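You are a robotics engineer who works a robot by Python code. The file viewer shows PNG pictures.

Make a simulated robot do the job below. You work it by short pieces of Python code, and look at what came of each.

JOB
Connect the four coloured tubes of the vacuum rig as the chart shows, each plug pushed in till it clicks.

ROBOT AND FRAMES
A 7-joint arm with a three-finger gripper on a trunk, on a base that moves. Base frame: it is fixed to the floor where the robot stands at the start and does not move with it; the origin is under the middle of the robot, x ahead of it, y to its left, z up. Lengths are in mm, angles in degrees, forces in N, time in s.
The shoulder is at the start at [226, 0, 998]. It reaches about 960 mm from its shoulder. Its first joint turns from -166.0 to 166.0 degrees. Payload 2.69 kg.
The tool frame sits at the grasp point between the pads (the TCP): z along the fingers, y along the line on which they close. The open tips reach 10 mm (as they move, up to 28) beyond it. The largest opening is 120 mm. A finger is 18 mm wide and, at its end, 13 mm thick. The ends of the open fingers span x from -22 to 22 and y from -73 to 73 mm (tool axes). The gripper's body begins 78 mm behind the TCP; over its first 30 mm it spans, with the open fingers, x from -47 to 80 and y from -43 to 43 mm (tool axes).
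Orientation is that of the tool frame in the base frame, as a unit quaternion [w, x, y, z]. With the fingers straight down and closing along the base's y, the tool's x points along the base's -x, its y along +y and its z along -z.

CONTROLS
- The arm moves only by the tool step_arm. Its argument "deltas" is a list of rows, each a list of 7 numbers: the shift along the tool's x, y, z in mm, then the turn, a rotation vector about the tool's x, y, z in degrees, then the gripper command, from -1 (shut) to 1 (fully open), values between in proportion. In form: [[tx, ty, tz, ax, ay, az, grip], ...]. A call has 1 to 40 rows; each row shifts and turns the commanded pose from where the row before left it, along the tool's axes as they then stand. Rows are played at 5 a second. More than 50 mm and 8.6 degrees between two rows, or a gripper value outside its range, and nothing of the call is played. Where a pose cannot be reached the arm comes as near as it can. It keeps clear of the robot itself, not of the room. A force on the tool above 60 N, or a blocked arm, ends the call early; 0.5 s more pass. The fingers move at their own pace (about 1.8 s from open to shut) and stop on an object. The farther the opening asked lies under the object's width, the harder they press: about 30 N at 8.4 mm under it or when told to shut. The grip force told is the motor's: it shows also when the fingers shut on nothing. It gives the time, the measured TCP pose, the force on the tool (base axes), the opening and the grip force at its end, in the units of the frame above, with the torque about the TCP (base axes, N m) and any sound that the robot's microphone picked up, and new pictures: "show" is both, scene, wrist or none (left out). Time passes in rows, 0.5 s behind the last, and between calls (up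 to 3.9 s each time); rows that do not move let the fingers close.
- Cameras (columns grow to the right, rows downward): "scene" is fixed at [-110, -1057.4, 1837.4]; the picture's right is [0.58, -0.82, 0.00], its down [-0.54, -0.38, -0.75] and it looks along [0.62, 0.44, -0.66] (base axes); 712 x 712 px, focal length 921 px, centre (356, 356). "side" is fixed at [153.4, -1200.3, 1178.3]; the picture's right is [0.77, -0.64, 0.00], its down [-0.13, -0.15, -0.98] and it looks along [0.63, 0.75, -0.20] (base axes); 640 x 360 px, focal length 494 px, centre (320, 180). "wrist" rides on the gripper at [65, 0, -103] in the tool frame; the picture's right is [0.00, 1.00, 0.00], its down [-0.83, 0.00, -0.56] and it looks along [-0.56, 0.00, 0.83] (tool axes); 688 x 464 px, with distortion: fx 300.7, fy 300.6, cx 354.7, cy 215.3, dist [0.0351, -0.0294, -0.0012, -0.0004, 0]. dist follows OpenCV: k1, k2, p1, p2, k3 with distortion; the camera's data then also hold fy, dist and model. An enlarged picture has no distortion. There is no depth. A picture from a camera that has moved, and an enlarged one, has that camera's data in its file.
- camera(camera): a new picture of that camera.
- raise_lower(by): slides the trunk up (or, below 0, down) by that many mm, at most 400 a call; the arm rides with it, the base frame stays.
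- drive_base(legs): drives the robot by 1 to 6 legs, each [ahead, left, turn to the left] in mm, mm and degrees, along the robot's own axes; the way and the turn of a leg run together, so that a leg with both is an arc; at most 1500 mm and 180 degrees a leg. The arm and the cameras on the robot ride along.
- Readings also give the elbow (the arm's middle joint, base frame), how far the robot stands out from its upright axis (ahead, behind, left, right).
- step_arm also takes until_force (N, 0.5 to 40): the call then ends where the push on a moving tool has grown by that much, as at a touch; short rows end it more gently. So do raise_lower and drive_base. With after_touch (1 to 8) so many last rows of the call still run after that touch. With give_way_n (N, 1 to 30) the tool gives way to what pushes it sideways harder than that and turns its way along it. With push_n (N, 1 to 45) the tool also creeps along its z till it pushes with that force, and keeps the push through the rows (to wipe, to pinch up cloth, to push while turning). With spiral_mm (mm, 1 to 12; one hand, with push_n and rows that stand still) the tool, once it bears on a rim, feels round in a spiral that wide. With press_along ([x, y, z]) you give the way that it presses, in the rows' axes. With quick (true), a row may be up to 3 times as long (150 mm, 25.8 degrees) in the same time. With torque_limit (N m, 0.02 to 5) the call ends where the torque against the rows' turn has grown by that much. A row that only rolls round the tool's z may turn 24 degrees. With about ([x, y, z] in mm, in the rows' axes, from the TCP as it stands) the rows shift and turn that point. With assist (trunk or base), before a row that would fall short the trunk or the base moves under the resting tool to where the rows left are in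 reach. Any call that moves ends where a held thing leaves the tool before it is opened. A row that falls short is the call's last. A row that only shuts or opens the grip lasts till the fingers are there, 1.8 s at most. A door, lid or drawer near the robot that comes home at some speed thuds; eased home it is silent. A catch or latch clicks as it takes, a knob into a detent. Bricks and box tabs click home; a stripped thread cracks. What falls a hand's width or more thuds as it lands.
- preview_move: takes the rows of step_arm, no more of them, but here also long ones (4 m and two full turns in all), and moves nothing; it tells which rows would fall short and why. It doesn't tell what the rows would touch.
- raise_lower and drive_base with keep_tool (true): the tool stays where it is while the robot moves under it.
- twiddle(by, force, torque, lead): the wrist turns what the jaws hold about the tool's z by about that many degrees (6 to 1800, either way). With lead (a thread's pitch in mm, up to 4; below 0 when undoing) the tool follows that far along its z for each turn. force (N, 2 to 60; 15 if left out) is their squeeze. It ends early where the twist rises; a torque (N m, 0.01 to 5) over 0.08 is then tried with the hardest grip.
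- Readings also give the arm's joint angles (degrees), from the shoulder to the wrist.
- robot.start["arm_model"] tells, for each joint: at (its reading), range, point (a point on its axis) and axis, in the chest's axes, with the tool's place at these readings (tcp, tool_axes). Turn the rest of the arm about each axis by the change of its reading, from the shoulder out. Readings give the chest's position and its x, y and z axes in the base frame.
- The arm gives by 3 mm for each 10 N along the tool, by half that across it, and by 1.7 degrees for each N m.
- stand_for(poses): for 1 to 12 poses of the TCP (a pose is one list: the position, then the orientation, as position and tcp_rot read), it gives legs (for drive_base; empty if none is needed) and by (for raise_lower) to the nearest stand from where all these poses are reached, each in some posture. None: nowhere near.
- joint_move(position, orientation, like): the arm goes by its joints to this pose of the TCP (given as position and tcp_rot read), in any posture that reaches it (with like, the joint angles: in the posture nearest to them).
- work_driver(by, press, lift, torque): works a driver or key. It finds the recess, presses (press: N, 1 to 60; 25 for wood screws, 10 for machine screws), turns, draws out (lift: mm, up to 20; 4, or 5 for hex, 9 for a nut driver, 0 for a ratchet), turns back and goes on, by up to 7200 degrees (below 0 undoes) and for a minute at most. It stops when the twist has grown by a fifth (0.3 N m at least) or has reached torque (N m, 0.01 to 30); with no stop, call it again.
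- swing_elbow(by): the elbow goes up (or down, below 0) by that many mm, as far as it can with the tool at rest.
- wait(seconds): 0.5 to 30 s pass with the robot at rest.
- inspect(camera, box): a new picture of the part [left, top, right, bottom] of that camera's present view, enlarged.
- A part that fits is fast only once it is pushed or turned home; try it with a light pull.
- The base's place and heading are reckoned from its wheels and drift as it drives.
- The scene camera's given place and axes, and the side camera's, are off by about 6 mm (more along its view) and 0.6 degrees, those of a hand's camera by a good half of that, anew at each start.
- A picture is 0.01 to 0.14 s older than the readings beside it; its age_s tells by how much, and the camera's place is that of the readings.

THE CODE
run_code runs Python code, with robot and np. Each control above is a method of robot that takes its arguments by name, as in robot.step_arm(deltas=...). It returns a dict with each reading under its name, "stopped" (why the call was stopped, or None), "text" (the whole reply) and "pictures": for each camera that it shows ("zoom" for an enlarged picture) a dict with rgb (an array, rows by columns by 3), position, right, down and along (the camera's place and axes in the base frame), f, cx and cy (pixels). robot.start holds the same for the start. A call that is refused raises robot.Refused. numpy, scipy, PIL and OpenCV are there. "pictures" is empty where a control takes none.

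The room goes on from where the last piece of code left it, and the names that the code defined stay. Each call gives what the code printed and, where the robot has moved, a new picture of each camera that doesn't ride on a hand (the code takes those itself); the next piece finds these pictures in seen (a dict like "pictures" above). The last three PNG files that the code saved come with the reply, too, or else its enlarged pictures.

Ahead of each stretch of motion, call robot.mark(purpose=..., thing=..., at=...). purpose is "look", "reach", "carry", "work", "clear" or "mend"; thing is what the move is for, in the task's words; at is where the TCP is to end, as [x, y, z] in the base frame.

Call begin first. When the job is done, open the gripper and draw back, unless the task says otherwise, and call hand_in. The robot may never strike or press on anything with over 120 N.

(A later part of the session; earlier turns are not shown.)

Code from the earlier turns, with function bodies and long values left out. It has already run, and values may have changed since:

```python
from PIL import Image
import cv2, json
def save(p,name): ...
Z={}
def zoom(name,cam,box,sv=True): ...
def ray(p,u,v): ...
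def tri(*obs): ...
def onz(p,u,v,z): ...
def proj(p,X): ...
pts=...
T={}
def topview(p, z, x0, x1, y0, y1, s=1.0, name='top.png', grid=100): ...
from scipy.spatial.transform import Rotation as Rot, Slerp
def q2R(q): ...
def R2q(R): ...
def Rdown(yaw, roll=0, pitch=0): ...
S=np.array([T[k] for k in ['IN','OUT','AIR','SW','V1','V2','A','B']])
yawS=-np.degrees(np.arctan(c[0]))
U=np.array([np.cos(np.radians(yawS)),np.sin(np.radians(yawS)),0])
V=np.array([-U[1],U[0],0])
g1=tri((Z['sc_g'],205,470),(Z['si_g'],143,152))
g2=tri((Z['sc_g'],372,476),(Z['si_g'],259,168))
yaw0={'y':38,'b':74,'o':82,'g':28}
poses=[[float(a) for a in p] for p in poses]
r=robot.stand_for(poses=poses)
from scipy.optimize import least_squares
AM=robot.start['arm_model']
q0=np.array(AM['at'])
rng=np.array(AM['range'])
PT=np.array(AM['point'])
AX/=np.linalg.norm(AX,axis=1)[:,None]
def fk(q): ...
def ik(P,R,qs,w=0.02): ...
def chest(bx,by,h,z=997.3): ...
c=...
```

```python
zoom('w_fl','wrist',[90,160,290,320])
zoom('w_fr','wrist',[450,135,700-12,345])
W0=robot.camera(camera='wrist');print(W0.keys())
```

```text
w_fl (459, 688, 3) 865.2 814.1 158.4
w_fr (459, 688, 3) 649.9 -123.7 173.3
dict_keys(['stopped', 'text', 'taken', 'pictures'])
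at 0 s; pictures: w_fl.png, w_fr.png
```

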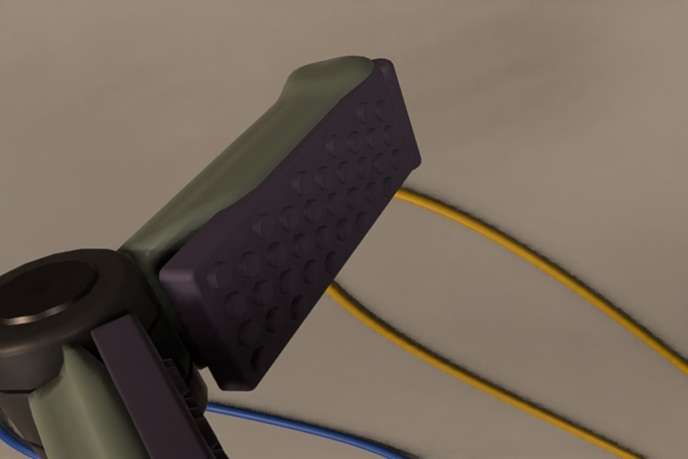

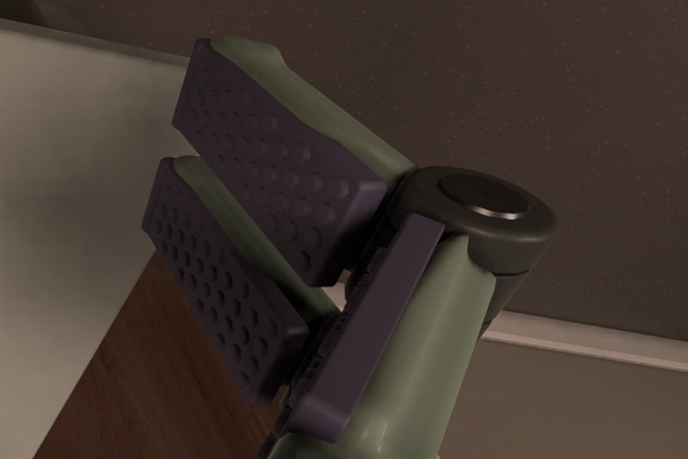

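```python
st=robot.start
def totool(p,r):
    R=q2R(r['tcp_rot']);P=np.array(r['position'])
    o=dict(p);o['position']=R.T@(p['position']-P)
    for k in('right','down','along'):o[k]=R.T@p[k]
    return o
for n in ('w_fl','w_fr'):
    t=totool(Z[n],st);print(n,{k:np.round(v,4).tolist() for k,v in t.items() if k!='rgb' and k!='model'})
CAM0=np.array([65,0,-103.]);
al=np.array([-0.5564,0,0.8309]);al/=np.linalg.norm(al);ri=np.array([0,1.,0]);dn=np.cross(al,ri);RC0=np.stack([ri,dn,al],1)
def camtool(x): return CAM0+x[:3], RC0@Rot.from_rotvec(np.radians(x[3:6])).as_matrix()
def projtool(p,x,X):
    c,R=camtool(x);o=dict(p);o['position']=c;o['right'],o['down'],o['along']=R.T;return proj(o,X)
fo=[('w_fl',(9,-60,0),(389,59)),('w_fl',(-9,-60,0),(422,165)),('w_fr',(22,60,0),(197,39)),('w_fr',(4,60,0),(171,125)),('w_fr',(-4,60,0),(162,158)),('w_fr',(-22,60,0),(141,229)),
('w_fl',(9,-60,1),(193,272)),('w_fl',(-9,-60,1),(256,390)),('w_fr',(22,60,1),(358,184)),('w_fr',(4,60,1),(307,286)),('w_fr',(-4,60,1),(286,330)),('w_fr',(-22,60,1),(250,403))]
def f(x):
    r=[]
    for n,X,uv in fo:
        xx=np.sign(X[0])*{9:x[7],22:x[8]+x[7],4:x[8]-x[7]}[abs(X[0])]
        r+=list((projtool(Z[n],x,[xx,X[1],x[6] if X[2] else 10])-uv)/2)
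    return np.r_[r,x[:3]/3,x[3:6]/0.35,(x[7]-9)/.5,(x[8]-13)/.5]
s=least_squares(f,np.r_[np.zeros(6),-30,9,13]);print(np.round(s.x,2).tolist(),s.fun*2)
print(Z['w_fl']['rgb'].shape)
```

```text
w_fl {'position': [65.2, -2.4924, -103.8052], 'right': [0.0056, 1.0, 0.0029], 'down': [-0.8309, 0.0062, -0.5564], 'along': [-0.5564, 0.0007, 0.8309], 'f': 865.2, 'cx': 814.1, 'cy': 158.4, 'age_s': 0.031}
w_fr {'position': [65.2, -2.4924, -103.8052], 'right': [0.0056, 1.0, 0.0029], 'down': [-0.8309, 0.0062, -0.5564], 'along': [-0.5564, 0.0007, 0.8309], 'f': 649.9, 'cx': -123.7, 'cy': 173.3, 'age_s': 0.031}
[0.09, 0.94, 0.29, 0.86, 0.23, -0.19, -36.78, 8.69, 12.65] [ 0.1  1.1 -3.5 -4.1  0.7  0.6  2.5 -1.5  1.7 -0.3  3.1 -3.4  2.3 -0.1 -0.   3.2 -0.7 -2.2 -1.6  1.7 -0.7 -1.2 -2.9  3.9  0.1  0.6  0.2  4.9  1.3
 -1.1 -1.2 -1.4]
(459, 688, 3)
at 0 s; pictures: none, as the robot has not moved
```

```python
LOG={}
LOG['w0']=(W0['pictures']['wrist'],{k:st[k] for k in('position','tcp_rot','opening')})
zoom('w0_a','wrist',[0,270,180,420],sv=False);zoom('w0_b','wrist',[210,300,420,400],sv=False)
def show(r):
    print({k:r[k] for k in r if k not in('text','pictures','chest axes','stands out','trunk travel left (down, up)')})
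B=U*170+V*-150
leg=Rot.from_euler('z',5.7,degrees=True).apply(B)
robot.mark(purpose='reach',thing='blue tube plug',at=[float(a) for a in (U*646+V*-294+[0,0,1000])])
r=robot.drive_base(legs=[[float(leg[0]),float(leg[1]),-11.4]]);show(r);cur=r
w=robot.camera(camera='wrist')['pictures']['wrist'];LOG['w1']=(w,{k:r[k] for k in('position','tcp_rot','opening')});save(w,'w.png')
print(totool(w,r)['position'],np.round(totool(w,r)['right'],4).tolist())
```

```text
w0_a (459, 688, 3) 845.8 1114.5 -153.0
w0_b (459, 688, 3) 991.5 473.2 -211.9
{'stopped': None, 'clock': 2.2, 'position': [577.0, -413.2, 999.5], 'tcp_rot': [0.0, 0.097, 0.995, 0.0], 'ft_force': [-0.3, -0.7, 0.6], 'moment': [0.0, -0.01, -0.03], 'opening': 120.1, 'grip_force': 0.1, 'joint angles': [-38.8, 105.0, 53.1, 128.9, 53.8, 106.8, 79.3], 'elbow': [678.7, -90.6, 1110.3], 'robot x, y, heading': [140.5, -179.4, -11.0], 'chest position': [262.3, -204.3, 997.0]}
[  64.6   -3.4 -104.4] [0.0042, 1.0, -0.0006]
at 2 s; pictures: scene, side, w.png
```

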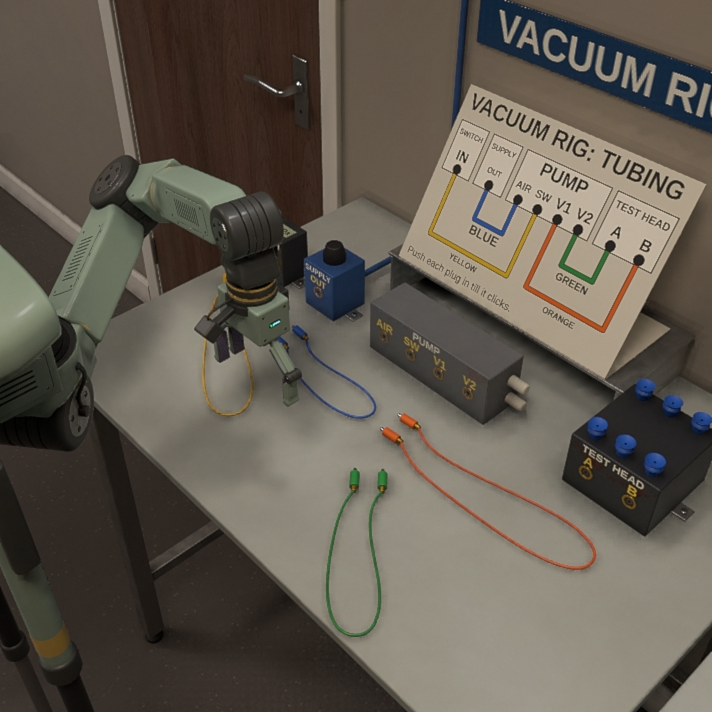

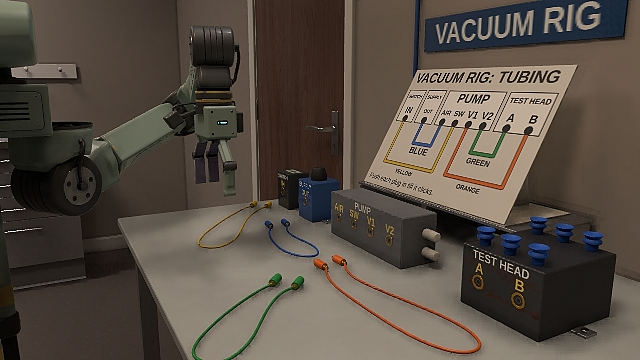

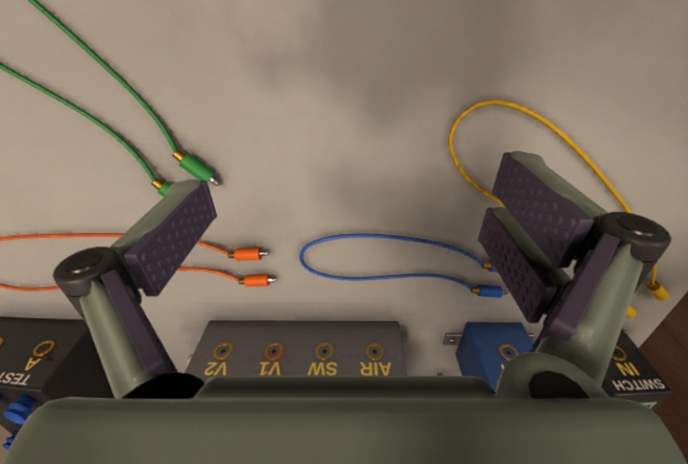

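```python
zoom('w1_a','wrist',[195,300,415,400])
zoom('w1_b','wrist',[440,255,680,400])
zoom('w1_c','wrist',[130,130,300,300])
zoom('w1_d','wrist',[0,300,120,400],sv=False)
for k in ['IN','OUT','AIR','SW','V1','V2','A','b2','o1','o2','g1']:
    print(k,proj(w,T[k]),proj(Z['w1_a'],T[k]),proj(Z['w1_b'],T[k]))
```

```text
w1_a (459, 688, 3) 947.4 498.5 -192.2
w1_b (459, 688, 3) 832.5 -234.4 -88.0
w1_c (459, 688, 3) 814.1 718.6 229.8
w1_d (459, 688, 3) 1259.0 1604.8 -352.1
IN [619.4 347.3] [1328.9  222.9] [495.3 276.8]
OUT [511.7 346.6] [989.2 218.7] [196.8 273.1]
AIR [377.6 345.4] [570.2 216.1] [-171.4  270.7]
SW [326.7 345.3] [410.8 215.9] [-311.4  270.6]
V1 [276.2 345.1] [252.8 214.7] [-450.3  269.5]
V2 [224.6 345.1] [ 91.9 214.1] [-591.7  269. ]
A [ 45.  341.7] [-478.8  208.2] [-1093.2   263.9]
b2 [493.7 284.7] [933.7  25.4] [148.  103.2]
o1 [252.6 246.3] [178.2 -94.6] [-515.9   -2.2]
o2 [262.  273.2] [207.5 -10.2] [-490.1   71.9]
g1 [203.8 160.1] [  27.  -364.5] [-648.7 -239.4]
at 2 s; pictures: w1_a.png, w1_b.png, w1_c.png
```

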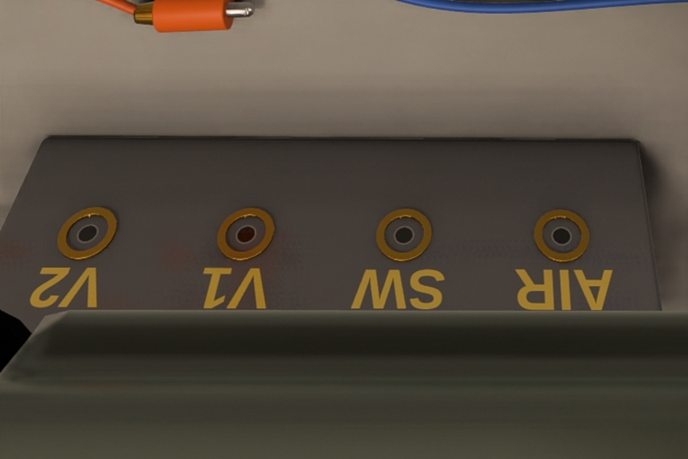

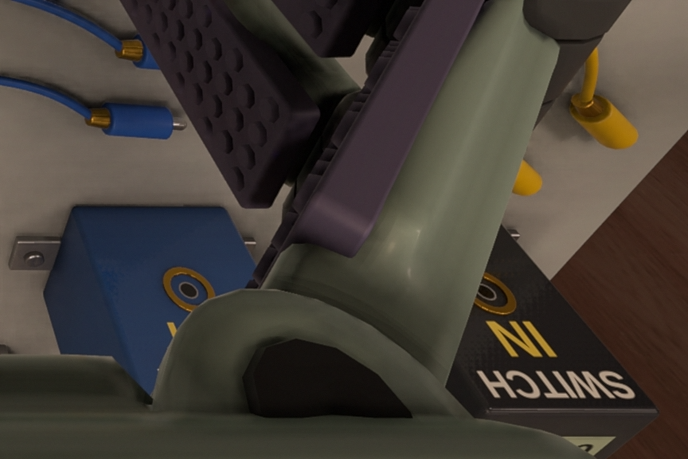

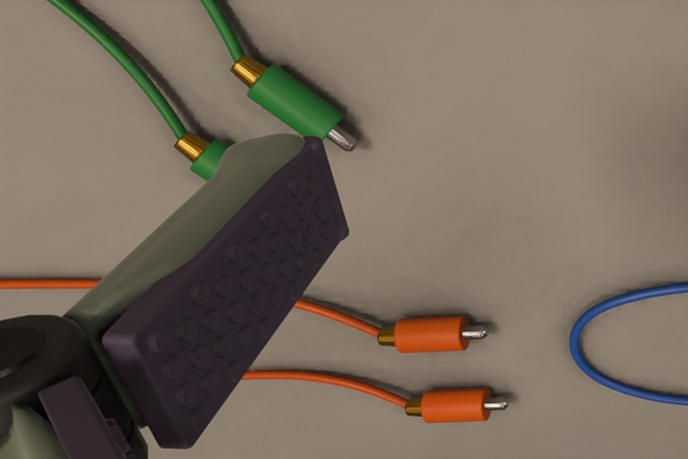

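```python
def gcmd(op): return float(np.clip(op/60-1,-1,1))
CMD={'P':np.array(cur['position']),'R':q2R(cur['tcp_rot']),'g':1.0}
def rows_to(poses,P0=None,R0=None):
    P=CMD['P'] if P0 is None else P0;R=CMD['R'] if R0 is None else R0;rows=[]
    for Pn,Rn,g in poses:
        rows.append([float(a) for a in np.r_[R.T@(Pn-P),np.degrees(Rot.from_matrix(R.T@Rn).as_rotvec()),g]]);P,R=Pn,Rn
    return rows
def path(wps,R1,g=None,v=35,w=7,rot=(0,1),nmin=3,g_at=0.0):
    # smooth Bezier from the commanded pose through control points wps; eased
    from scipy.special import comb
    C=np.array([CMD['P']]+[np.array(a,float) for a in wps]);n=len(C)-1
    t=np.linspace(0,1,400);Bz=sum(comb(n,i)*((1-t)**(n-i)*t**i)[:,None]*C[i] for i in range(n+1))
    L=np.r_[0,np.cumsum(np.linalg.norm(np.diff(Bz,axis=0),axis=1))]
    sl=Slerp([0,1],Rot.from_matrix([CMD['R'],R1]));g=CMD['g'] if g is None else g
    for N in range(nmin,41):
        s=np.arange(1,N+1)/N;e=0.5*s+0.5*(3*s**2-2*s**3)
        Ps=np.stack([np.interp(e*L[-1],L,Bz[:,k]) for k in range(3)],1)
        er=np.clip((e-rot[0])/(rot[1]-rot[0]),0,1)
        poses=[(Ps[i],sl(er[i]).as_matrix(),g if s[i]>g_at else CMD['g']) for i in range(N)]
        rows=np.array(rows_to(poses))
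        if np.linalg.norm(rows[:,:3],axis=1).max()<=v and np.linalg.norm(rows[:,3:6],axis=1).max()<=w:break
    return poses
def yawof(R): return np.degrees(np.arctan2(-R[1,0],-R[0,0]))
def run(poses,**kw):
    global cur
    r=robot.step_arm(deltas=rows_to(poses),**kw);cur=r
    CMD['P'],CMD['R'],CMD['g']=poses[-1]
    Rm=q2R(r['tcp_rot'])
    print('stopped',r['stopped'],'pos',r['position'],'err',np.array(r['position'])-CMD['P'],'rerr',np.degrees(Rot.from_matrix(Rm@CMD['R'].T).as_rotvec()).round(2).tolist(),'F',r['ft_force'],'M',r['moment'],'open',r['opening'],r['grip_force'],'q',r['joint angles'],'t',r['clock'],{k:r[k] for k in r if k not in('text','pictures','chest axes','stands out','trunk travel left (down, up)','stopped','clock','position','tcp_rot','ft_force','moment','opening','grip_force','joint angles')})
    return r
def mark(p,t,at): robot.mark(purpose=p,thing=t,at=[float(a) for a in at])
def snap(name):
    w=robot.camera(camera='wrist')['pictures']['wrist'];LOG[name]=(w,{k:cur[k] for k in('position','tcp_rot','opening')});save(w,name+'.png');return w
tgt=T['b2']+np.array([-8,-5,100])
poses=path([[700,-370,1000],tgt+[-20,0,30],tgt],Rdown(74),g=gcmd(30))
print(len(poses),robot.preview_move(deltas=rows_to(poses))['text'])
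mark('reach','blue tube plug',tgt)
r=run(poses);w=snap('w2');print(totool(w,r)['position'])
```

```text
16 every row is in reach
stopped None pos [797.8, -299.5, 954.8] err [ 0.9 -0.9  1.3] rerr [-0.05, 0.25, -0.1] F [0.0, -0.2, 0.4] M [-0.01, 0.02, -0.04] open 30.3 0.1 q [-58.9, 109.1, 74.5, 107.0, 66.8, 98.4, 42.6] t 5.7 {'elbow': [611.7, 1.1, 1125.3], "joints allow a turn about the tool's z of": [130.0, -220.0], 'robot x, y, heading': [140.7, -179.8, -11.0], 'chest position': [262.5, -204.6, 996.5]}
[  65.9   -1.9 -102.5]
at 6 s; pictures: scene, side, w2.png
```

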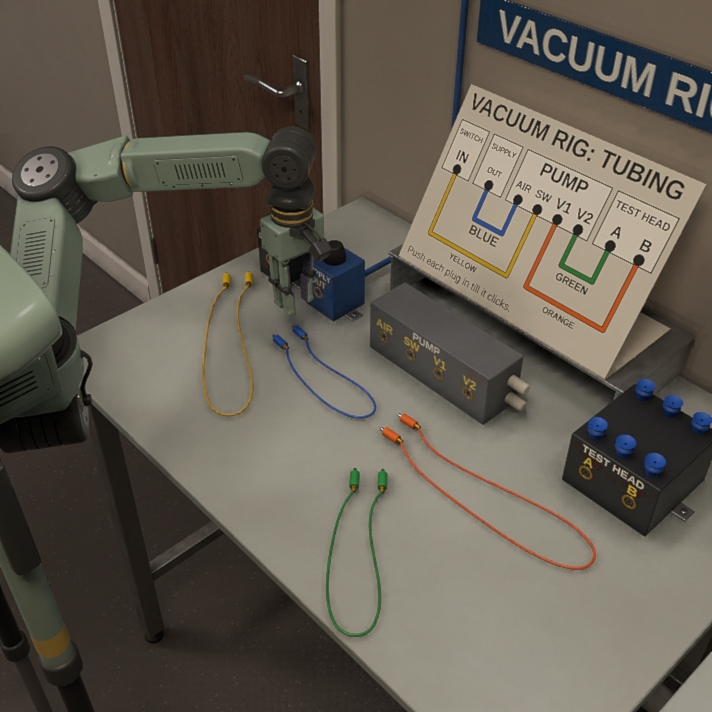

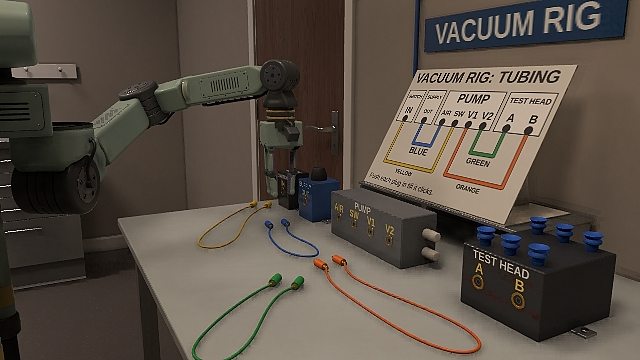

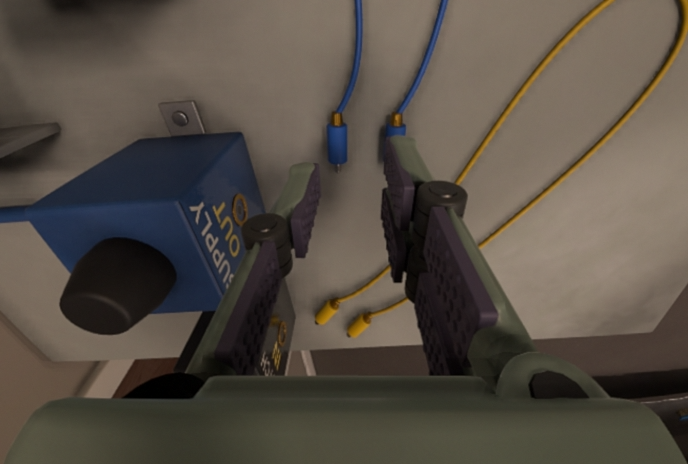

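```python
zoom('w2_a','wrist',[270,95,450,215])
zoom('sc2_f','scene',[255,265,335,355])
zoom('si2_f','side',[235,165,335,235])
zoom('w2_b','wrist',[130,85,290,245],sv=False);zoom('w2_c','wrist',[255,280,395,360],sv=False)
```

```text
w2_a (459, 688, 3) 1153.0 323.5 459.0
sc2_f (712, 712, 3) 7284.6 838.6 719.9
si2_f (360, 640, 3) 2543.4 500.0 77.1
w2_b (459, 688, 3) 868.0 757.3 373.0
w2_c (459, 688, 3) 1483.2 489.3 -284.9
at 6 s; pictures: w2_a.png, sc2_f.png, si2_f.png
```

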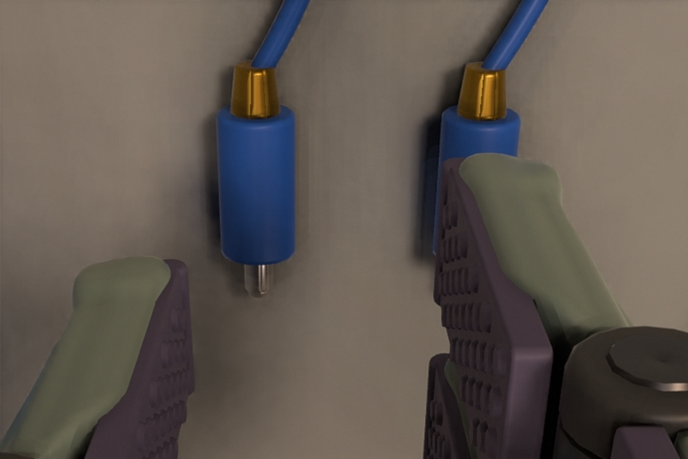

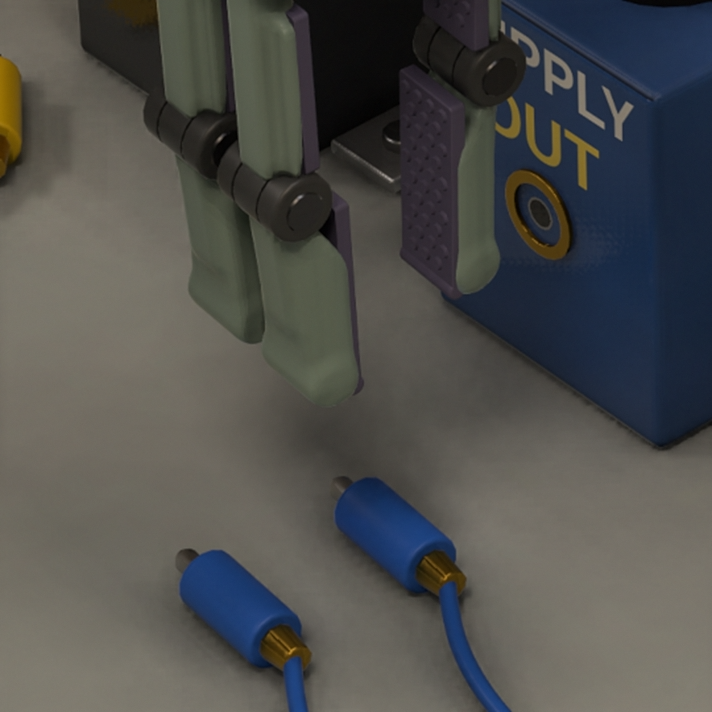

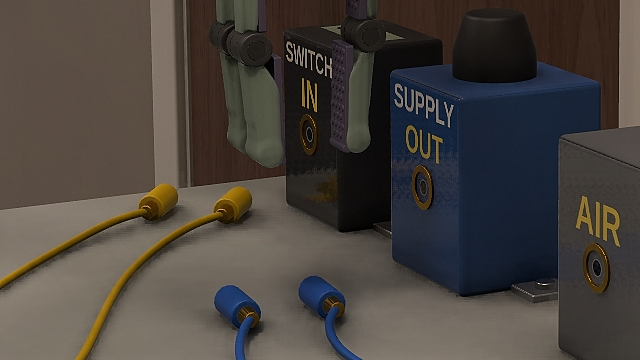

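View /workdir/runs/start0/w2.png

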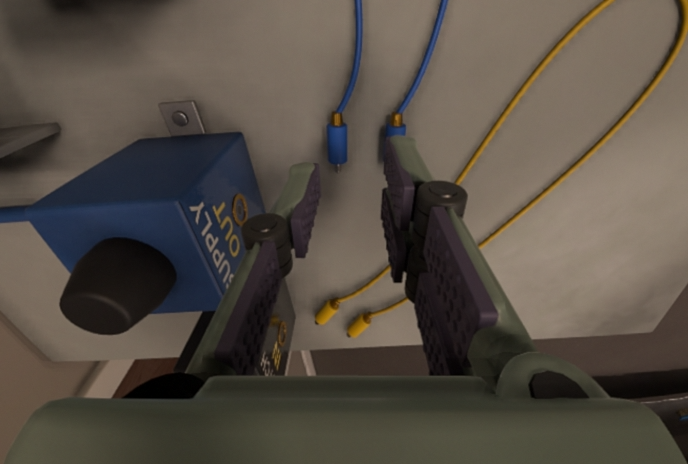

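```python
for n in('w2_b','w2_c','w0_a'): save(Z[n],n+'.png')
```

```text
at 6 s; pictures: w2_b.png, w2_c.png, w0_a.png
```

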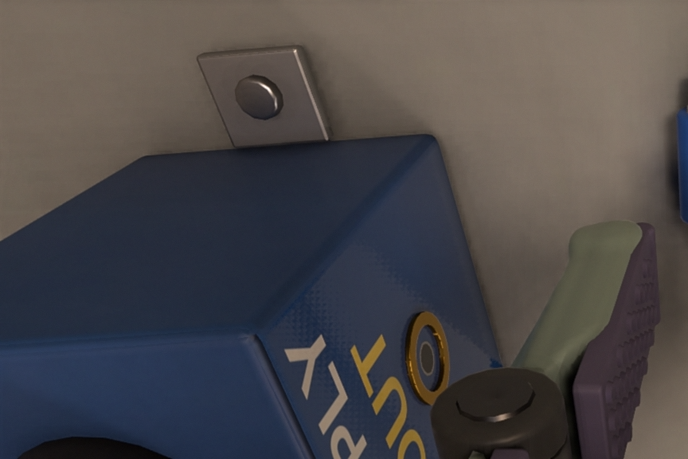

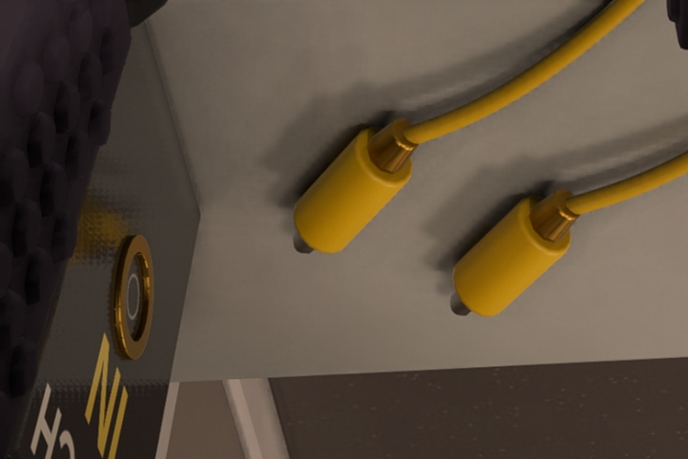

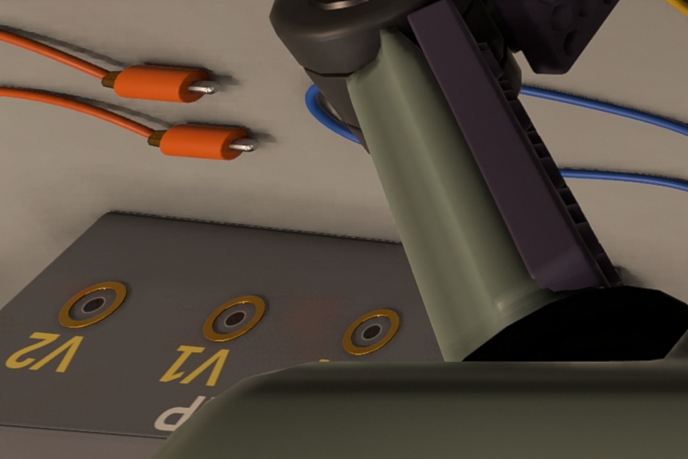

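```python
OBS=[]  # (landmark, picture, u, v, sigma)
for k,o in pts.items():
    if k in('IN','OUT','AIR','SW','V1','V2','A','B','y1','y2','b1','b2','o1','o2'):
        for n,u,v in o: OBS.append((k,n,u,v,1.0 if len(k)!=2 or k in('IN','SW','V1','V2') else 1.5))
OBS+=[('g1','sc_g',205,472,1.5),('g1','si_g',142,152,1.5),('g2','sc_g',371,477,1.5),('g2','si_g',258,168,1.5)]
OBS+=[('V2','w1_a',88,233,1),('V1','w1_a',246,234,1),('SW','w1_a',404,235,1),('AIR','w1_a',561,235,1),('OUT','w1_b',189,290,1),('IN','w1_b',486,292,1.5),
('OUT','w2_b',427,359,1),('IN','w2_c',133,297,1),('V2','w0_a',94,304,1),('V1','w0_a',235,319,1),('SW','w0_a',371,332,1),
('b2','w1_b',138,121,1.5),('b2','w2_a',256,185,2),('b2','sc2_f',395,534,2),('b2','si2_f',320,297,1.5),('b1','sc2_f',240,608,2),('b1','si2_f',236,305,1.5),
('y2','w2_c',352,191,2),('y1','w2_c',511,257,2),('y1','w1_b',604,123,2),('o1','w1_c',432,334,1.5),('o1','w0_a',162,83,1.5),('o2','w1_c',456,405,1.5),('o2','w0_a',204,142,1.5),('g1','w1_c',295,103,1.5)]
# finger points: (picture, shot, x, side, top?, u, v)
FO=[(n,'w0',X[0],np.sign(X[1]),X[2],uv[0],uv[1]) for n,X,uv in fo]
FO+=[('w2_a','w2',9,-1,0,186,261),('w2_a','w2',-9,-1,0,195,391),('w2_a','w2',22,1,0,443,159),('w2_a','w2',4,1,0,434,299),('w2_a','w2',-4,1,0,430,357),
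('sc2_f','w2',-9,-1,0,402,256),('sc2_f','w2',9,-1,0,451,298),('sc2_f','w2',-9,-1,1,400,71),('sc2_f','w2',9,-1,1,450,110),('sc2_f','w2',22,1,0,364,390),('sc2_f','w2',22,1,1,350,203),
('si2_f','w2',9,-1,0,342,152),('si2_f','w2',-9,-1,0,331,145),('si2_f','w2',22,1,0,285,165),('si2_f','w2',22,1,1,283,57)]
STAND={'w0':0,'w1':1,'w2':1}
def rv(a): return Rot.from_rotvec(np.radians(a)).as_matrix()
class BA:
    def __init__(s,ref=1):
        s.ref=ref;s.idx={};s.x0=[];s.sig=[]
        s.add('sc',np.zeros(6),[6]*3+[.6]*3);s.add('si',np.zeros(6),[6]*3+[.6]*3);s.add('wr',np.zeros(6),[3]*3+[.5]*3)
        for k in set(STAND.values())-{ref}: s.add(('odo',k),np.zeros(3),[10,10,.7])
        s.add('fing',[9,13,10,27,47],[.3,.3,.7,2,2])
        for k in STAND: s.add(('shot',k),np.zeros(6),[.5]*3+[.1]*3)
        s.lm=sorted({o[0] for o in OBS})
        for k in s.lm: s.add(k,T[k],[300]*3)
        s.x0=np.array(s.x0,float);s.sig=np.array(s.sig,float)
    def add(s,k,v,sg): s.idx[k]=slice(len(s.x0),len(s.x0)+len(v));s.x0+=list(v);s.sig+=list(sg)
    def odo(s,x,k):
        if k==s.ref: return np.eye(3),np.zeros(3)
        o=x[s.idx[('odo',k)]];R=rv([0,0,o[2]]);c=np.array([100,-300,0.]);return R,c-R@c+[o[0],o[1],0]
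    def tool(s,x,k):
        r=LOG[k][1];e=x[s.idx[('shot',k)]];R,t=s.odo(x,STAND[k])
        return R@(np.array(r['position'])+e[:3])+t,R@rv(e[3:])@q2R(r['tcp_rot'])
    def cam(s,x,n):
        if n[0]=='w':
            P,R=s.tool(x,n.split('_')[0]);c,Rc=camtool(x[s.idx['wr']]);return P+R@c,R@Rc
        p=Z[n];e=x[s.idx[n[:2]]];R,t=s.odo(x,0)
        return R@(p['position']+e[:3])+t,R@rv(e[3:])@np.stack([p['right'],p['down'],p['along']],1)
    def res(s,x,pr=False):
        C={};r=[]
        def pj(n,X):
            if n not in C:C[n]=s.cam(x,n)
            c,R=C[n];q=R.T@(X-c);p=Z[n];return np.array([p['cx']+p['f']*q[0]/q[2],p['cy']+p['f']*q[1]/q[2]])
        for k,n,u,v,sg in OBS:
            e=pj(n,x[s.idx[k]])-[u,v];r+=list(e/sg)
            if pr and np.abs(e).max()>2*sg:print(k,n,e)
        fw,fc,z1,z2,fl=x[s.idx['fing']]
        for n,k,xx,sd,top,u,v in FO:
            P,R=s.tool(x,k);op=LOG[k][1]['opening'];xx=np.sign(xx)*{9:fw,22:fc+fw,4:fc-fw}[abs(xx)]
            e=pj(n,P+R@[xx,sd*op/2,(z1 if op>100 else z2)-fl*top])-[u,v];r+=list(e/3)
            if pr and np.abs(e).max()>5:print('finger',n,xx,sd,top,e)
        return np.r_[r,(x-s.x0)/s.sig]
    def solve(s):
        o=least_squares(s.res,s.x0,x_scale=np.minimum(s.sig,3),loss='soft_l1',f_scale=2);s.x=o.x;s.sd=np.sqrt(np.diag(np.linalg.inv(o.jac.T@o.jac)));s.res(o.x,True);print('cost',o.cost)
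        return s
    def get(s,k): return s.x[s.idx[k]]
    def pic(s,n):
        c,R=s.cam(s.x,n);o=dict(Z[n]);o['position']=c;o['right'],o['down'],o['along']=R.T;return o
    def report(s):
        for k in s.idx: print(k,np.round(s.get(k),2).tolist(),'+-',np.round(s.sd[s.idx[k]],2).tolist())
ba=BA().solve();ba.report()
```

```text
Traceback (most recent call last):
  File "code17", line 51, in res
    e=pj(n,P+R@[xx,sd*op/2,(z1 if op>100 else z2)-fl*top])-[u,v];r+=list(e/3)
      ~~^^^^^^^^^^^^^^^^^^^^^^^^^^^^^^^^^^^^^^^^^^^^^^^^^^
  File "code17", line 43, in pj
    if n not in C:C[n]=s.cam(x,n)
                       ~~~~~^^^^^
  File "code17", line 37, in cam
    P,R=s.tool(x,n.split('_')[0]);c,Rc=camtool(x[s.idx['wr']]);return P+R@c,R@Rc
        ~~~~~~^^^^^^^^^^^^^^^^^^^
  File "code17", line 33, in tool
    r=LOG[k][1];e=x[s.idx[('shot',k)]];R,t=s.odo(x,STAND[k])
      ~~~^^^
KeyError: 'w'
at 6 s; pictures: none, as the robot has not moved
```

```python
Z['w0_fl']=Z['w_fl'];Z['w0_fr']=Z['w_fr']
FO=[(a[0].replace('w_f','w0_f'),)+a[1:] for a in FO]
ba=BA().solve();ba.report()
```

```text
finger w0_fl -8.81667053470112 -1 0 [-3.8 -5.2]
finger w0_fr -21.64625505667798 1 1 [-6.5  4.5]
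finger sc2_f -8.81667053470112 -1 1 [-5.8  1.1]
finger sc2_f 21.64625505667798 1 0 [ 3. -5.]
finger sc2_f 21.64625505667798 1 1 [ 9.7 -3.4]
cost 40.019945294995594
sc [-0.85, 5.48, 3.71, -0.41, -0.22, 0.03] +- [3.78, 4.07, 4.58, 0.14, 0.2, 0.22]
si [5.44, 5.4, -1.17, 0.12, -0.01, -0.13] +- [3.16, 4.04, 2.67, 0.15, 0.22, 0.22]
wr [1.67, 1.18, 1.29, -0.06, 0.15, -0.24] +- [0.29, 0.38, 0.74, 0.15, 0.14, 0.1]
('odo', 0) [2.04, -0.27, 0.16] +- [2.31, 3.11, 0.24]
fing [8.82, 12.83, 9.91, 27.46, 46.5] +- [0.12, 0.15, 0.65, 0.81, 0.36]
('shot', 'w0') [-0.02, -0.07, 0.08, -0.06, 0.01, 0.01] +- [0.5, 0.5, 0.48, 0.09, 0.09, 0.1]
('shot', 'w1') [0.31, 0.06, 0.22, 0.01, -0.07, 0.04] +- [0.5, 0.46, 0.48, 0.09, 0.1, 0.09]
('shot', 'w2') [-0.31, -0.06, -0.33, 0.11, -0.02, -0.06] +- [0.5, 0.46, 0.51, 0.11, 0.1, 0.1]
A [769.0, -825.33, 892.68] +- [2.16, 1.41, 2.03]
AIR [846.41, -438.69, 893.2] +- [1.06, 0.66, 1.29]
B [755.09, -894.04, 892.75] +- [2.35, 1.59, 2.17]
IN [902.39, -156.24, 894.35] +- [1.14, 1.3, 1.45]
OUT [877.22, -282.29, 893.58] +- [0.87, 0.76, 1.34]
SW [834.5, -497.32, 893.62] +- [1.06, 0.65, 1.28]
V1 [822.74, -555.93, 893.56] +- [1.13, 0.72, 1.31]
V2 [810.95, -614.63, 893.42] +- [1.22, 0.83, 1.35]
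b1 [770.0, -284.2, 857.35] +- [1.08, 1.15, 1.45]
b2 [809.38, -294.35, 856.02] +- [0.7, 0.67, 1.24]
g1 [598.8, -557.44, 856.34] +- [0.87, 0.89, 1.31]
g2 [621.09, -589.96, 855.61] +- [1.23, 1.15, 1.58]
o1 [701.37, -550.62, 856.22] +- [0.94, 0.81, 1.27]
o2 [741.31, -556.17, 855.89] +- [1.01, 0.79, 1.31]
y1 [848.06, -97.86, 856.6] +- [1.12, 1.45, 1.57]
y2 [873.49, -128.71, 857.24] +- [1.21, 1.61, 1.7]
at 6 s; pictures: none, as the robot has not moved
```

```python
from scipy.spatial import ConvexHull
from scipy.ndimage import map_coordinates, gaussian_filter
def pjm(p,X):
    q=(np.asarray(X)-p['position'])@np.stack([p['right'],p['down'],p['along']],1)
    return np.stack([p['cx']+p['f']*q[...,0]/q[...,2],p['cy']+p['f']*q[...,1]/q[...,2]],-1)
def frame(d):
    d=d/np.linalg.norm(d);a=np.cross([0,0,1.],d);a/=np.linalg.norm(a);return d,a,np.cross(d,a)
def revolve(C,d,prof,n=48):
    d,a,b=frame(d);th=np.linspace(0,2*np.pi,n,endpoint=False)
    return np.concatenate([C+s*d+r*(np.cos(th)[:,None]*a+np.sin(th)[:,None]*b) for s,r in prof])
BL,BR=13.0,7.0
def barrel(): return [(-BL,BR-1),(-BL+.3,BR-.3),(-BL+1,BR),(BL-1,BR),(BL-.3,BR-.3),(BL,BR-1)]
PIN=[(13,2.75),(19.5,2.75),(21,2.2),(22,1.2)];COL=[(-13,4.5),(-21,3.5)]
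def hull(p,X):
    uv=pjm(p,X);return uv[ConvexHull(uv).vertices]
def dirv(yaw,pitch=0):
    a,b=np.radians([yaw,pitch]);return np.array([np.cos(a)*np.cos(b),np.sin(a)*np.cos(b),np.sin(b)])
def draw(p,C,d,name=None,im=None):
    im=p['rgb'].copy() if im is None else im
    for pr in(barrel(),PIN,COL):
        cv2.polylines(im,[np.round((hull(p,revolve(C,d,pr))-0.5)*16).astype(np.int32)],True,(255,255,255),1,cv2.LINE_AA,4)
    if name: Image.fromarray(im).save(name)
    return im
HUE={'b':(218,14),'o':(16,9),'g':(125,25),'y':(44,10)}
def colscore(p,c):
    h=cv2.cvtColor(cv2.GaussianBlur(p['rgb'],(0,0),0.8).astype(np.float32)/255,cv2.COLOR_RGB2HSV)
    dh=np.abs((h[...,0]-HUE[c][0]+180)%360-180)
    return np.clip((h[...,1]-0.3)/0.35,0,1)*np.clip((HUE[c][1]+10-dh)/10,0,1)
def edgepts(p,sc_,C,d,rad):
    H=hull(p,revolve(C,d,barrel()));cen=H.mean(0);E=[]
    Hc=np.r_[H,H[:1]];L=np.r_[0,np.cumsum(np.linalg.norm(np.diff(Hc,axis=0),axis=1))]
    colh=hull(p,revolve(C,d,[(-13,5.2),(-22,4.5)])).astype(np.float32)
    for s in np.linspace(0,L[-1],90,endpoint=False):
        i=np.searchsorted(L,s,'right')-1;t=(Hc[i+1]-Hc[i])/(L[i+1]-L[i]);q=Hc[i]+t*(s-L[i]);n=np.array([t[1],-t[0]])
        if n@(q-cen)<0:n=-n
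        if cv2.pointPolygonTest(colh,(float(q[0]),float(q[1])),False)>=0: continue
        k=np.arange(-rad,rad+.01,.25);P=q+k[:,None]*n-0.5
        v=map_coordinates(sc_,[P[:,1],P[:,0]],order=1,mode='nearest')
        j=np.where((v[:-1]>=.5)&(v[1:]<.5))[0]
        if len(j)==0:continue
        j=j[np.argmin(np.abs(k[j]))];E.append(q+n*(k[j]+.25*(v[j]-.5)/(v[j]-v[j+1])))
    return np.array(E)
def sdist(H,E):
    t=np.roll(H,-1,0)-H;n=np.stack([t[:,1],-t[:,0]],1)/np.linalg.norm(t,axis=1)[:,None]
    if np.mean(np.sum(n*(H-H.mean(0)),1))<0:n=-n
    return (E@n.T-np.sum(H*n,1)).max(1)
def fitplug(ps,c,C,yaw,pitch=0,sig=(20,20,.3,20,.3),it=(3,2,1.2,.8),keep=None):
    x0=np.r_[C,yaw,pitch];x=x0.copy();S_=[colscore(p,c) for p in ps]
    for mm in it:
        sc_=[p['f']/np.linalg.norm(x[:3]-p['position']) for p in ps]
        E=[edgepts(p,s,x[:3],dirv(*x[3:5]),max(2,mm*k)) for p,s,k in zip(ps,S_,sc_)]
        if keep: E=[e[keep(i,e)] if len(e) else e for i,e in enumerate(E)]
        def f(x): return np.concatenate([sdist(hull(p,revolve(x[:3],dirv(*x[3:5]),barrel())),e)/(0.15*k) for p,e,k in zip(ps,E,sc_) if len(e)]+[(x-x0)/np.array(sig)*3])
        o=least_squares(f,x,loss='soft_l1');x=o.x
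    print('fit',np.round(x,2).tolist(),'n',[len(e) for e in E],'rms mm',round(float(np.median(np.abs(o.fun[:-5]))*.15),2))
    return x
p=ba.pic('w2_a')
x=fitplug([p],'b',ba.get('b2'),74)
x2=fitplug([p],'b',ba.get('b2'),74,sig=(20,20,20,20,.3))
draw(p,x[:3],dirv(*x[3:]),'d1.png')
p1=ba.pic('w1_c');xo=fitplug([p1],'o',ba.get('o1'),82);im=draw(p1,xo[:3],dirv(*xo[3:]));xg=fitplug([p1],'g',ba.get('g1'),28);draw(p1,xg[:3],dirv(*xg[3:]),'d2.png',im)
p2=ba.pic('sc2_f');xb1=fitplug([p2],'b',ba.get('b1'),74);draw(p2,xb1[:3],dirv(*xb1[3:]),'d3.png');xb2=x
```

```text
fit [810.2, -292.51, 850.75, 73.31, -0.01] n [77] rms mm 0.28
fit [811.54, -289.34, 843.27, 73.35, 0.0] n [75] rms mm 0.03
fit [701.0, -550.14, 857.16, 83.18, -0.01] n [72] rms mm 0.21
fit [602.54, -562.65, 848.19, 31.88, 0.03] n [68] rms mm 0.41
fit [769.84, -284.92, 857.32, 72.84, -0.06] n [78] rms mm 0.28
at 6 s; pictures: d1.png, d2.png, d3.png
```

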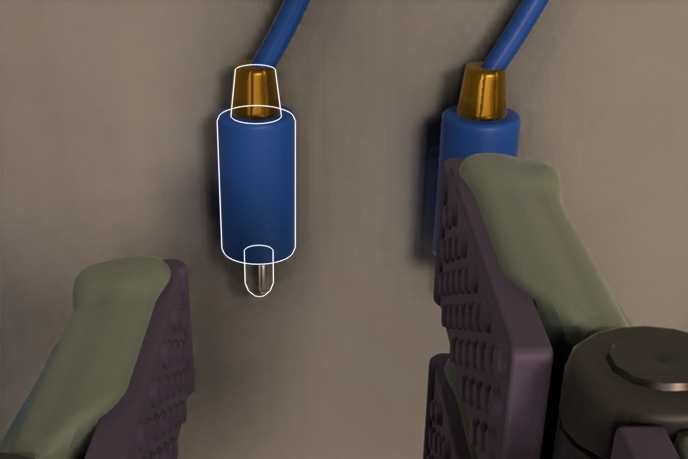

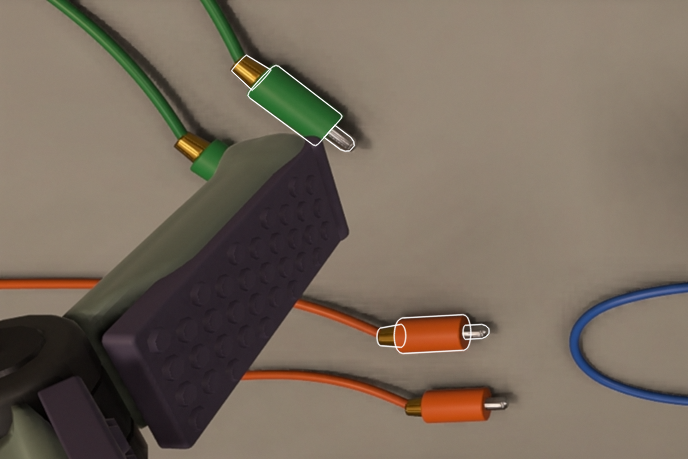

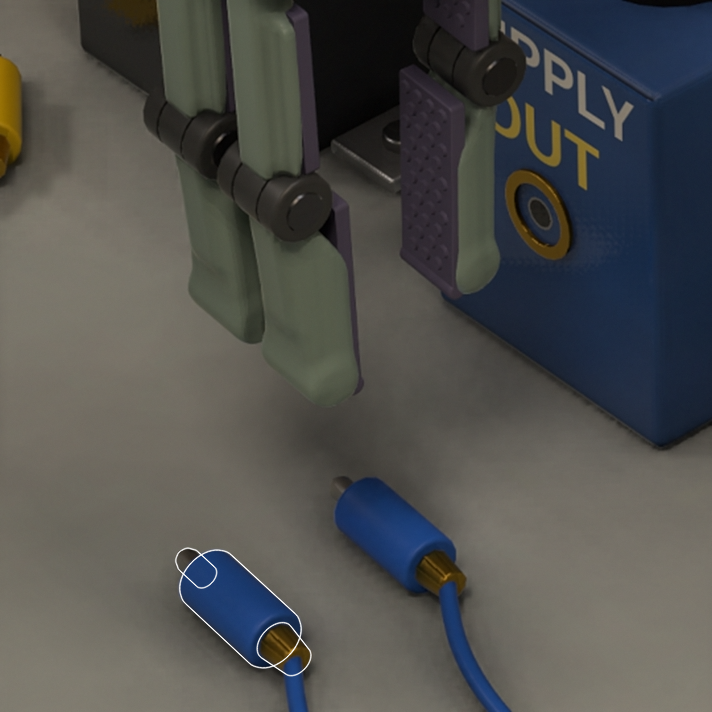

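```python
def fitsize(p,c,C,yaw):
    global BL,BR
    BL,BR=12.3,6.6;x=np.r_[C[:2],yaw,BL,BR];S_=colscore(p,c);k=p['f']/np.linalg.norm(C-p['position'])
    for mm in(3,2,1,.7):
        BL,BR=x[3:];E=edgepts(p,S_,np.r_[x[:2],C[2]],dirv(x[2]),max(2,mm*k))
        def f(x):
            global BL,BR
            BL,BR=x[3:];return sdist(hull(p,revolve(np.r_[x[:2],C[2]],dirv(x[2]),barrel())),E)/(.15*k)
        o=least_squares(f,x,loss='soft_l1');x=o.x
    print(np.round(x,2).tolist(),np.median(np.abs(o.fun))*.15);return x
x=fitsize(p,'b',np.r_[ba.get('b2')[:2],856.2],73)
fitsize(p1,'o',np.r_[ba.get('o1')[:2],856.2],83);fitsize(p1,'o',np.r_[ba.get('o2')[:2],856.2],83);fitsize(p1,'g',np.r_[ba.get('g1')[:2],856.2],31)
fitsize(p2,'b',np.r_[ba.get('b1')[:2],856.2],73);fitsize(p2,'b',np.r_[ba.get('b2')[:2],856.2],73)
po=ba.pic('sc_o');xo=fitsize(po,'o',np.r_[ba.get('o1')[:2],856.2],83)
for uv in[(259,296),(255,64)]:
    print((onz(p,*uv,856.2)-np.r_[x[:2],856.2])@dirv(x[2]))
for uv in[(487,331),(378,336)]:
    print((onz(p1,*uv,856.2)-ba.get('o1'))@dirv(83))
```

```text
[809.32, -294.51, 73.35, 12.99, 6.55] 0.01814948715885179
[701.73, -550.72, 82.76, 13.0, 7.22] 0.04669422613347695
[741.28, -555.93, 82.65, 13.07, 7.15] 0.045227053760429785
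[599.53, -557.37, 33.31, 12.73, 6.39] 0.02813389418522963
[770.82, -284.09, 73.34, 13.37, 6.67] 0.03496308679123486
[808.82, -295.32, 73.38, 13.21, 6.73] 0.03987636078204002
[700.77, -551.61, 82.02, 13.23, 7.12] 0.06503546992452687
21.9830468101965
-21.352749006519673
21.60321394474466
-22.24611701692782
at 6 s; pictures: none, as the robot has not moved
```

```python
RAD={'b':6.55,'o':7.15,'g':6.4,'y':6.8};BL=13.0;BR=RAD['b'];ZT=849.5
CMD['P'],CMD['R']=ba.tool(ba.x,'w2')
C=np.array([809.3,-294.5,856.1]);yaw=73.35
tgt=C-10*dirv(yaw);tgt[2]=ZT+28+2.2
mark('reach','blue tube plug',tgt)
r=run(path([tgt+[0,0,45],tgt],Rdown(yaw),v=18))
def wpic(name,box,sv=True):
    # enlarged wrist picture with calibrated mount, in the base frame (reading) and in the tool frame
    p=dict(robot.inspect(camera='wrist',box=box)['pictures']['zoom']);Z[name]=p
    if sv: save(p,name+'.png')
    return intool(name)
def intool(name):
    c,Rc=camtool(ba.get('wr'));o=dict(Z[name]);o['position']=c;o['right'],o['down'],o['along']=Rc.T;return o
def flip(name):
    # same picture in a frame F: x forward (tool -x), y left (tool +y), z up (tool -z), origin TCP
    o=intool(name);M=np.diag([-1.,1,-1])
    for k in('position','right','down','along'):o[k]=M@o[k]
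    return o
snap('w3');wpic('w3_a',[280,130,430,270]);pf=flip('w3_a')
x=fitplug([pf],'b',[10,0,-23.6],0,sig=(20,20,20,20,.3));draw(pf,x[:3],dirv(*x[3:]),'d1.png')
zoom('si3_f','side',[245,185,325,245])
```

```text
stopped None pos [806.3, -304.4, 879.7] err [-0.1 -0.3  0. ] rerr [-0.07, -0.48, 0.23] F [-0.2, -0.3, -0.5] M [0.0, 0.0, 0.0] open 30.3 0.1 q [-58.1, 104.1, 81.9, 110.7, 74.3, 92.2, 41.3] t 7.4 {'elbow': [625.5, 7.5, 1090.8], "joints allow a turn about the tool's z of": [130.0, -220.0], 'robot x, y, heading': [140.7, -179.8, -11.0], 'chest position': [262.5, -204.6, 996.5]}
fit [10.28, 0.42, -23.92, -0.77, 0.02] n [77] rms mm 0.13
si3_f (360, 640, 3) 2967.3 530.0 -30.0
at 7 s; pictures: scene, side, w3_a.png, d1.png, si3_f.png
```

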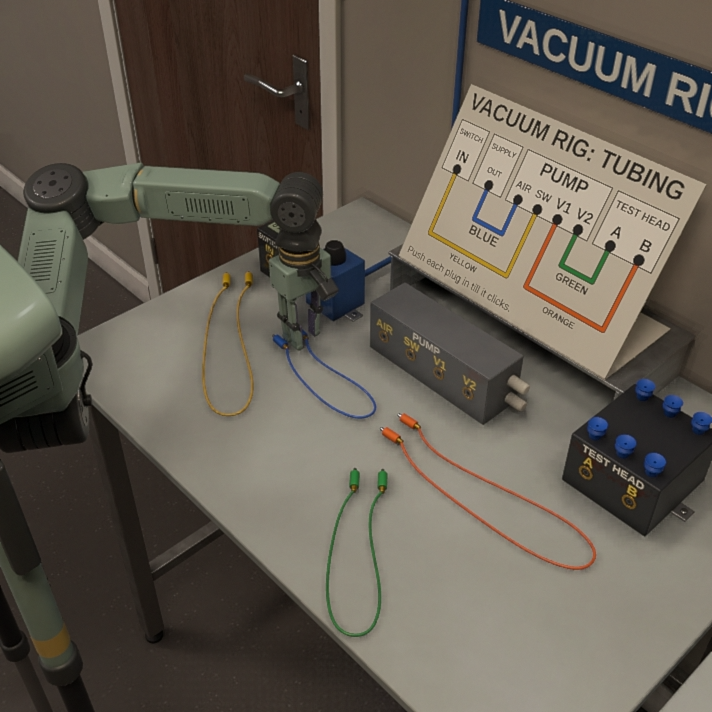

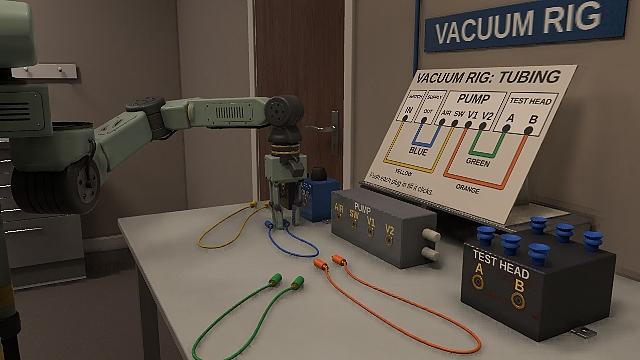

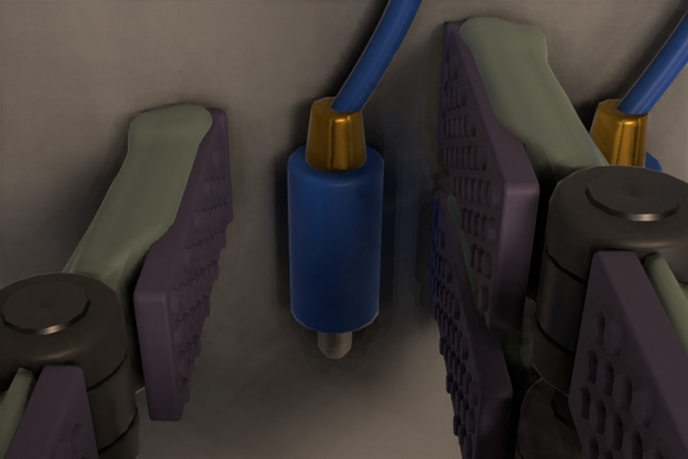

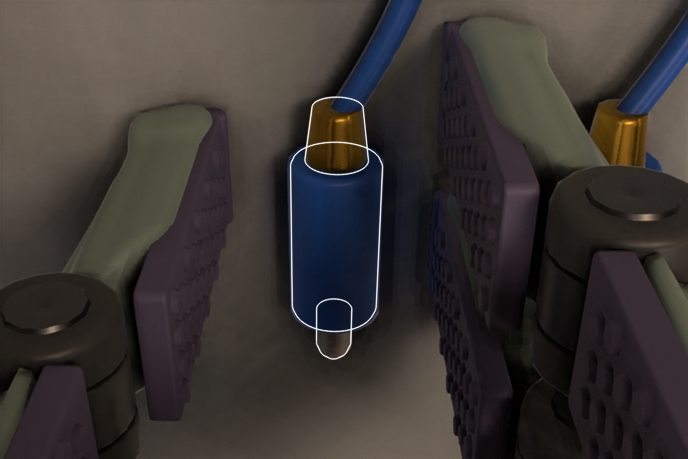

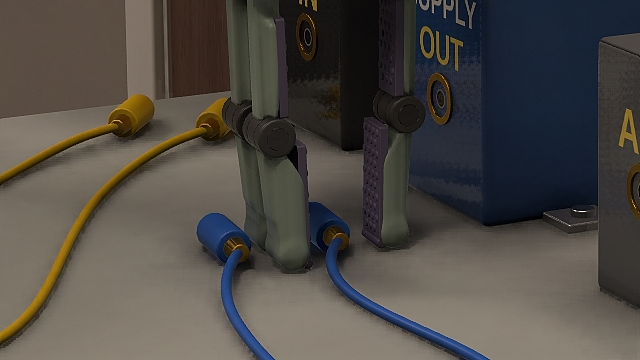

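```python
def hold(g,n=1): return [(CMD['P'].copy(),CMD['R'].copy(),g)]*n
r=run(hold(-1.0,1))
snap('w4');wpic('w4_a',[290,140,410,250]);pf=flip('w4_a')
x=fitplug([pf],'b',[10,0,-23.6],0,sig=(20,20,20,20,.3));draw(pf,x[:3],dirv(*x[3:]),'d1.png')
zoom('sc4_f','scene',[270,295,330,355])
```

```text
stopped None pos [806.3, -304.3, 879.7] err [-0.1 -0.2  0. ] rerr [-0.07, -0.48, 0.23] F [0.9, -0.2, -0.6] M [0.0, 0.0, -0.01] open 13.8 30.2 q [-58.2, 104.1, 81.9, 110.7, 74.3, 92.2, 41.3] t 8.3 {'mean force': [0.07, -0.03, 0.06], 'elbow': [625.5, 7.5, 1090.8], "joints allow a turn about the tool's z of": [130.0, -220.0], 'robot x, y, heading': [140.7, -179.8, -11.0], 'chest position': [262.5, -204.6, 996.5]}
fit [9.5, 0.14, -21.68, 0.67, 0.01] n [76] rms mm 0.11
sc4_f (712, 712, 3) 10926.9 1020.5 723.9
at 8 s; pictures: scene, side, w4_a.png, d1.png, sc4_f.png
```

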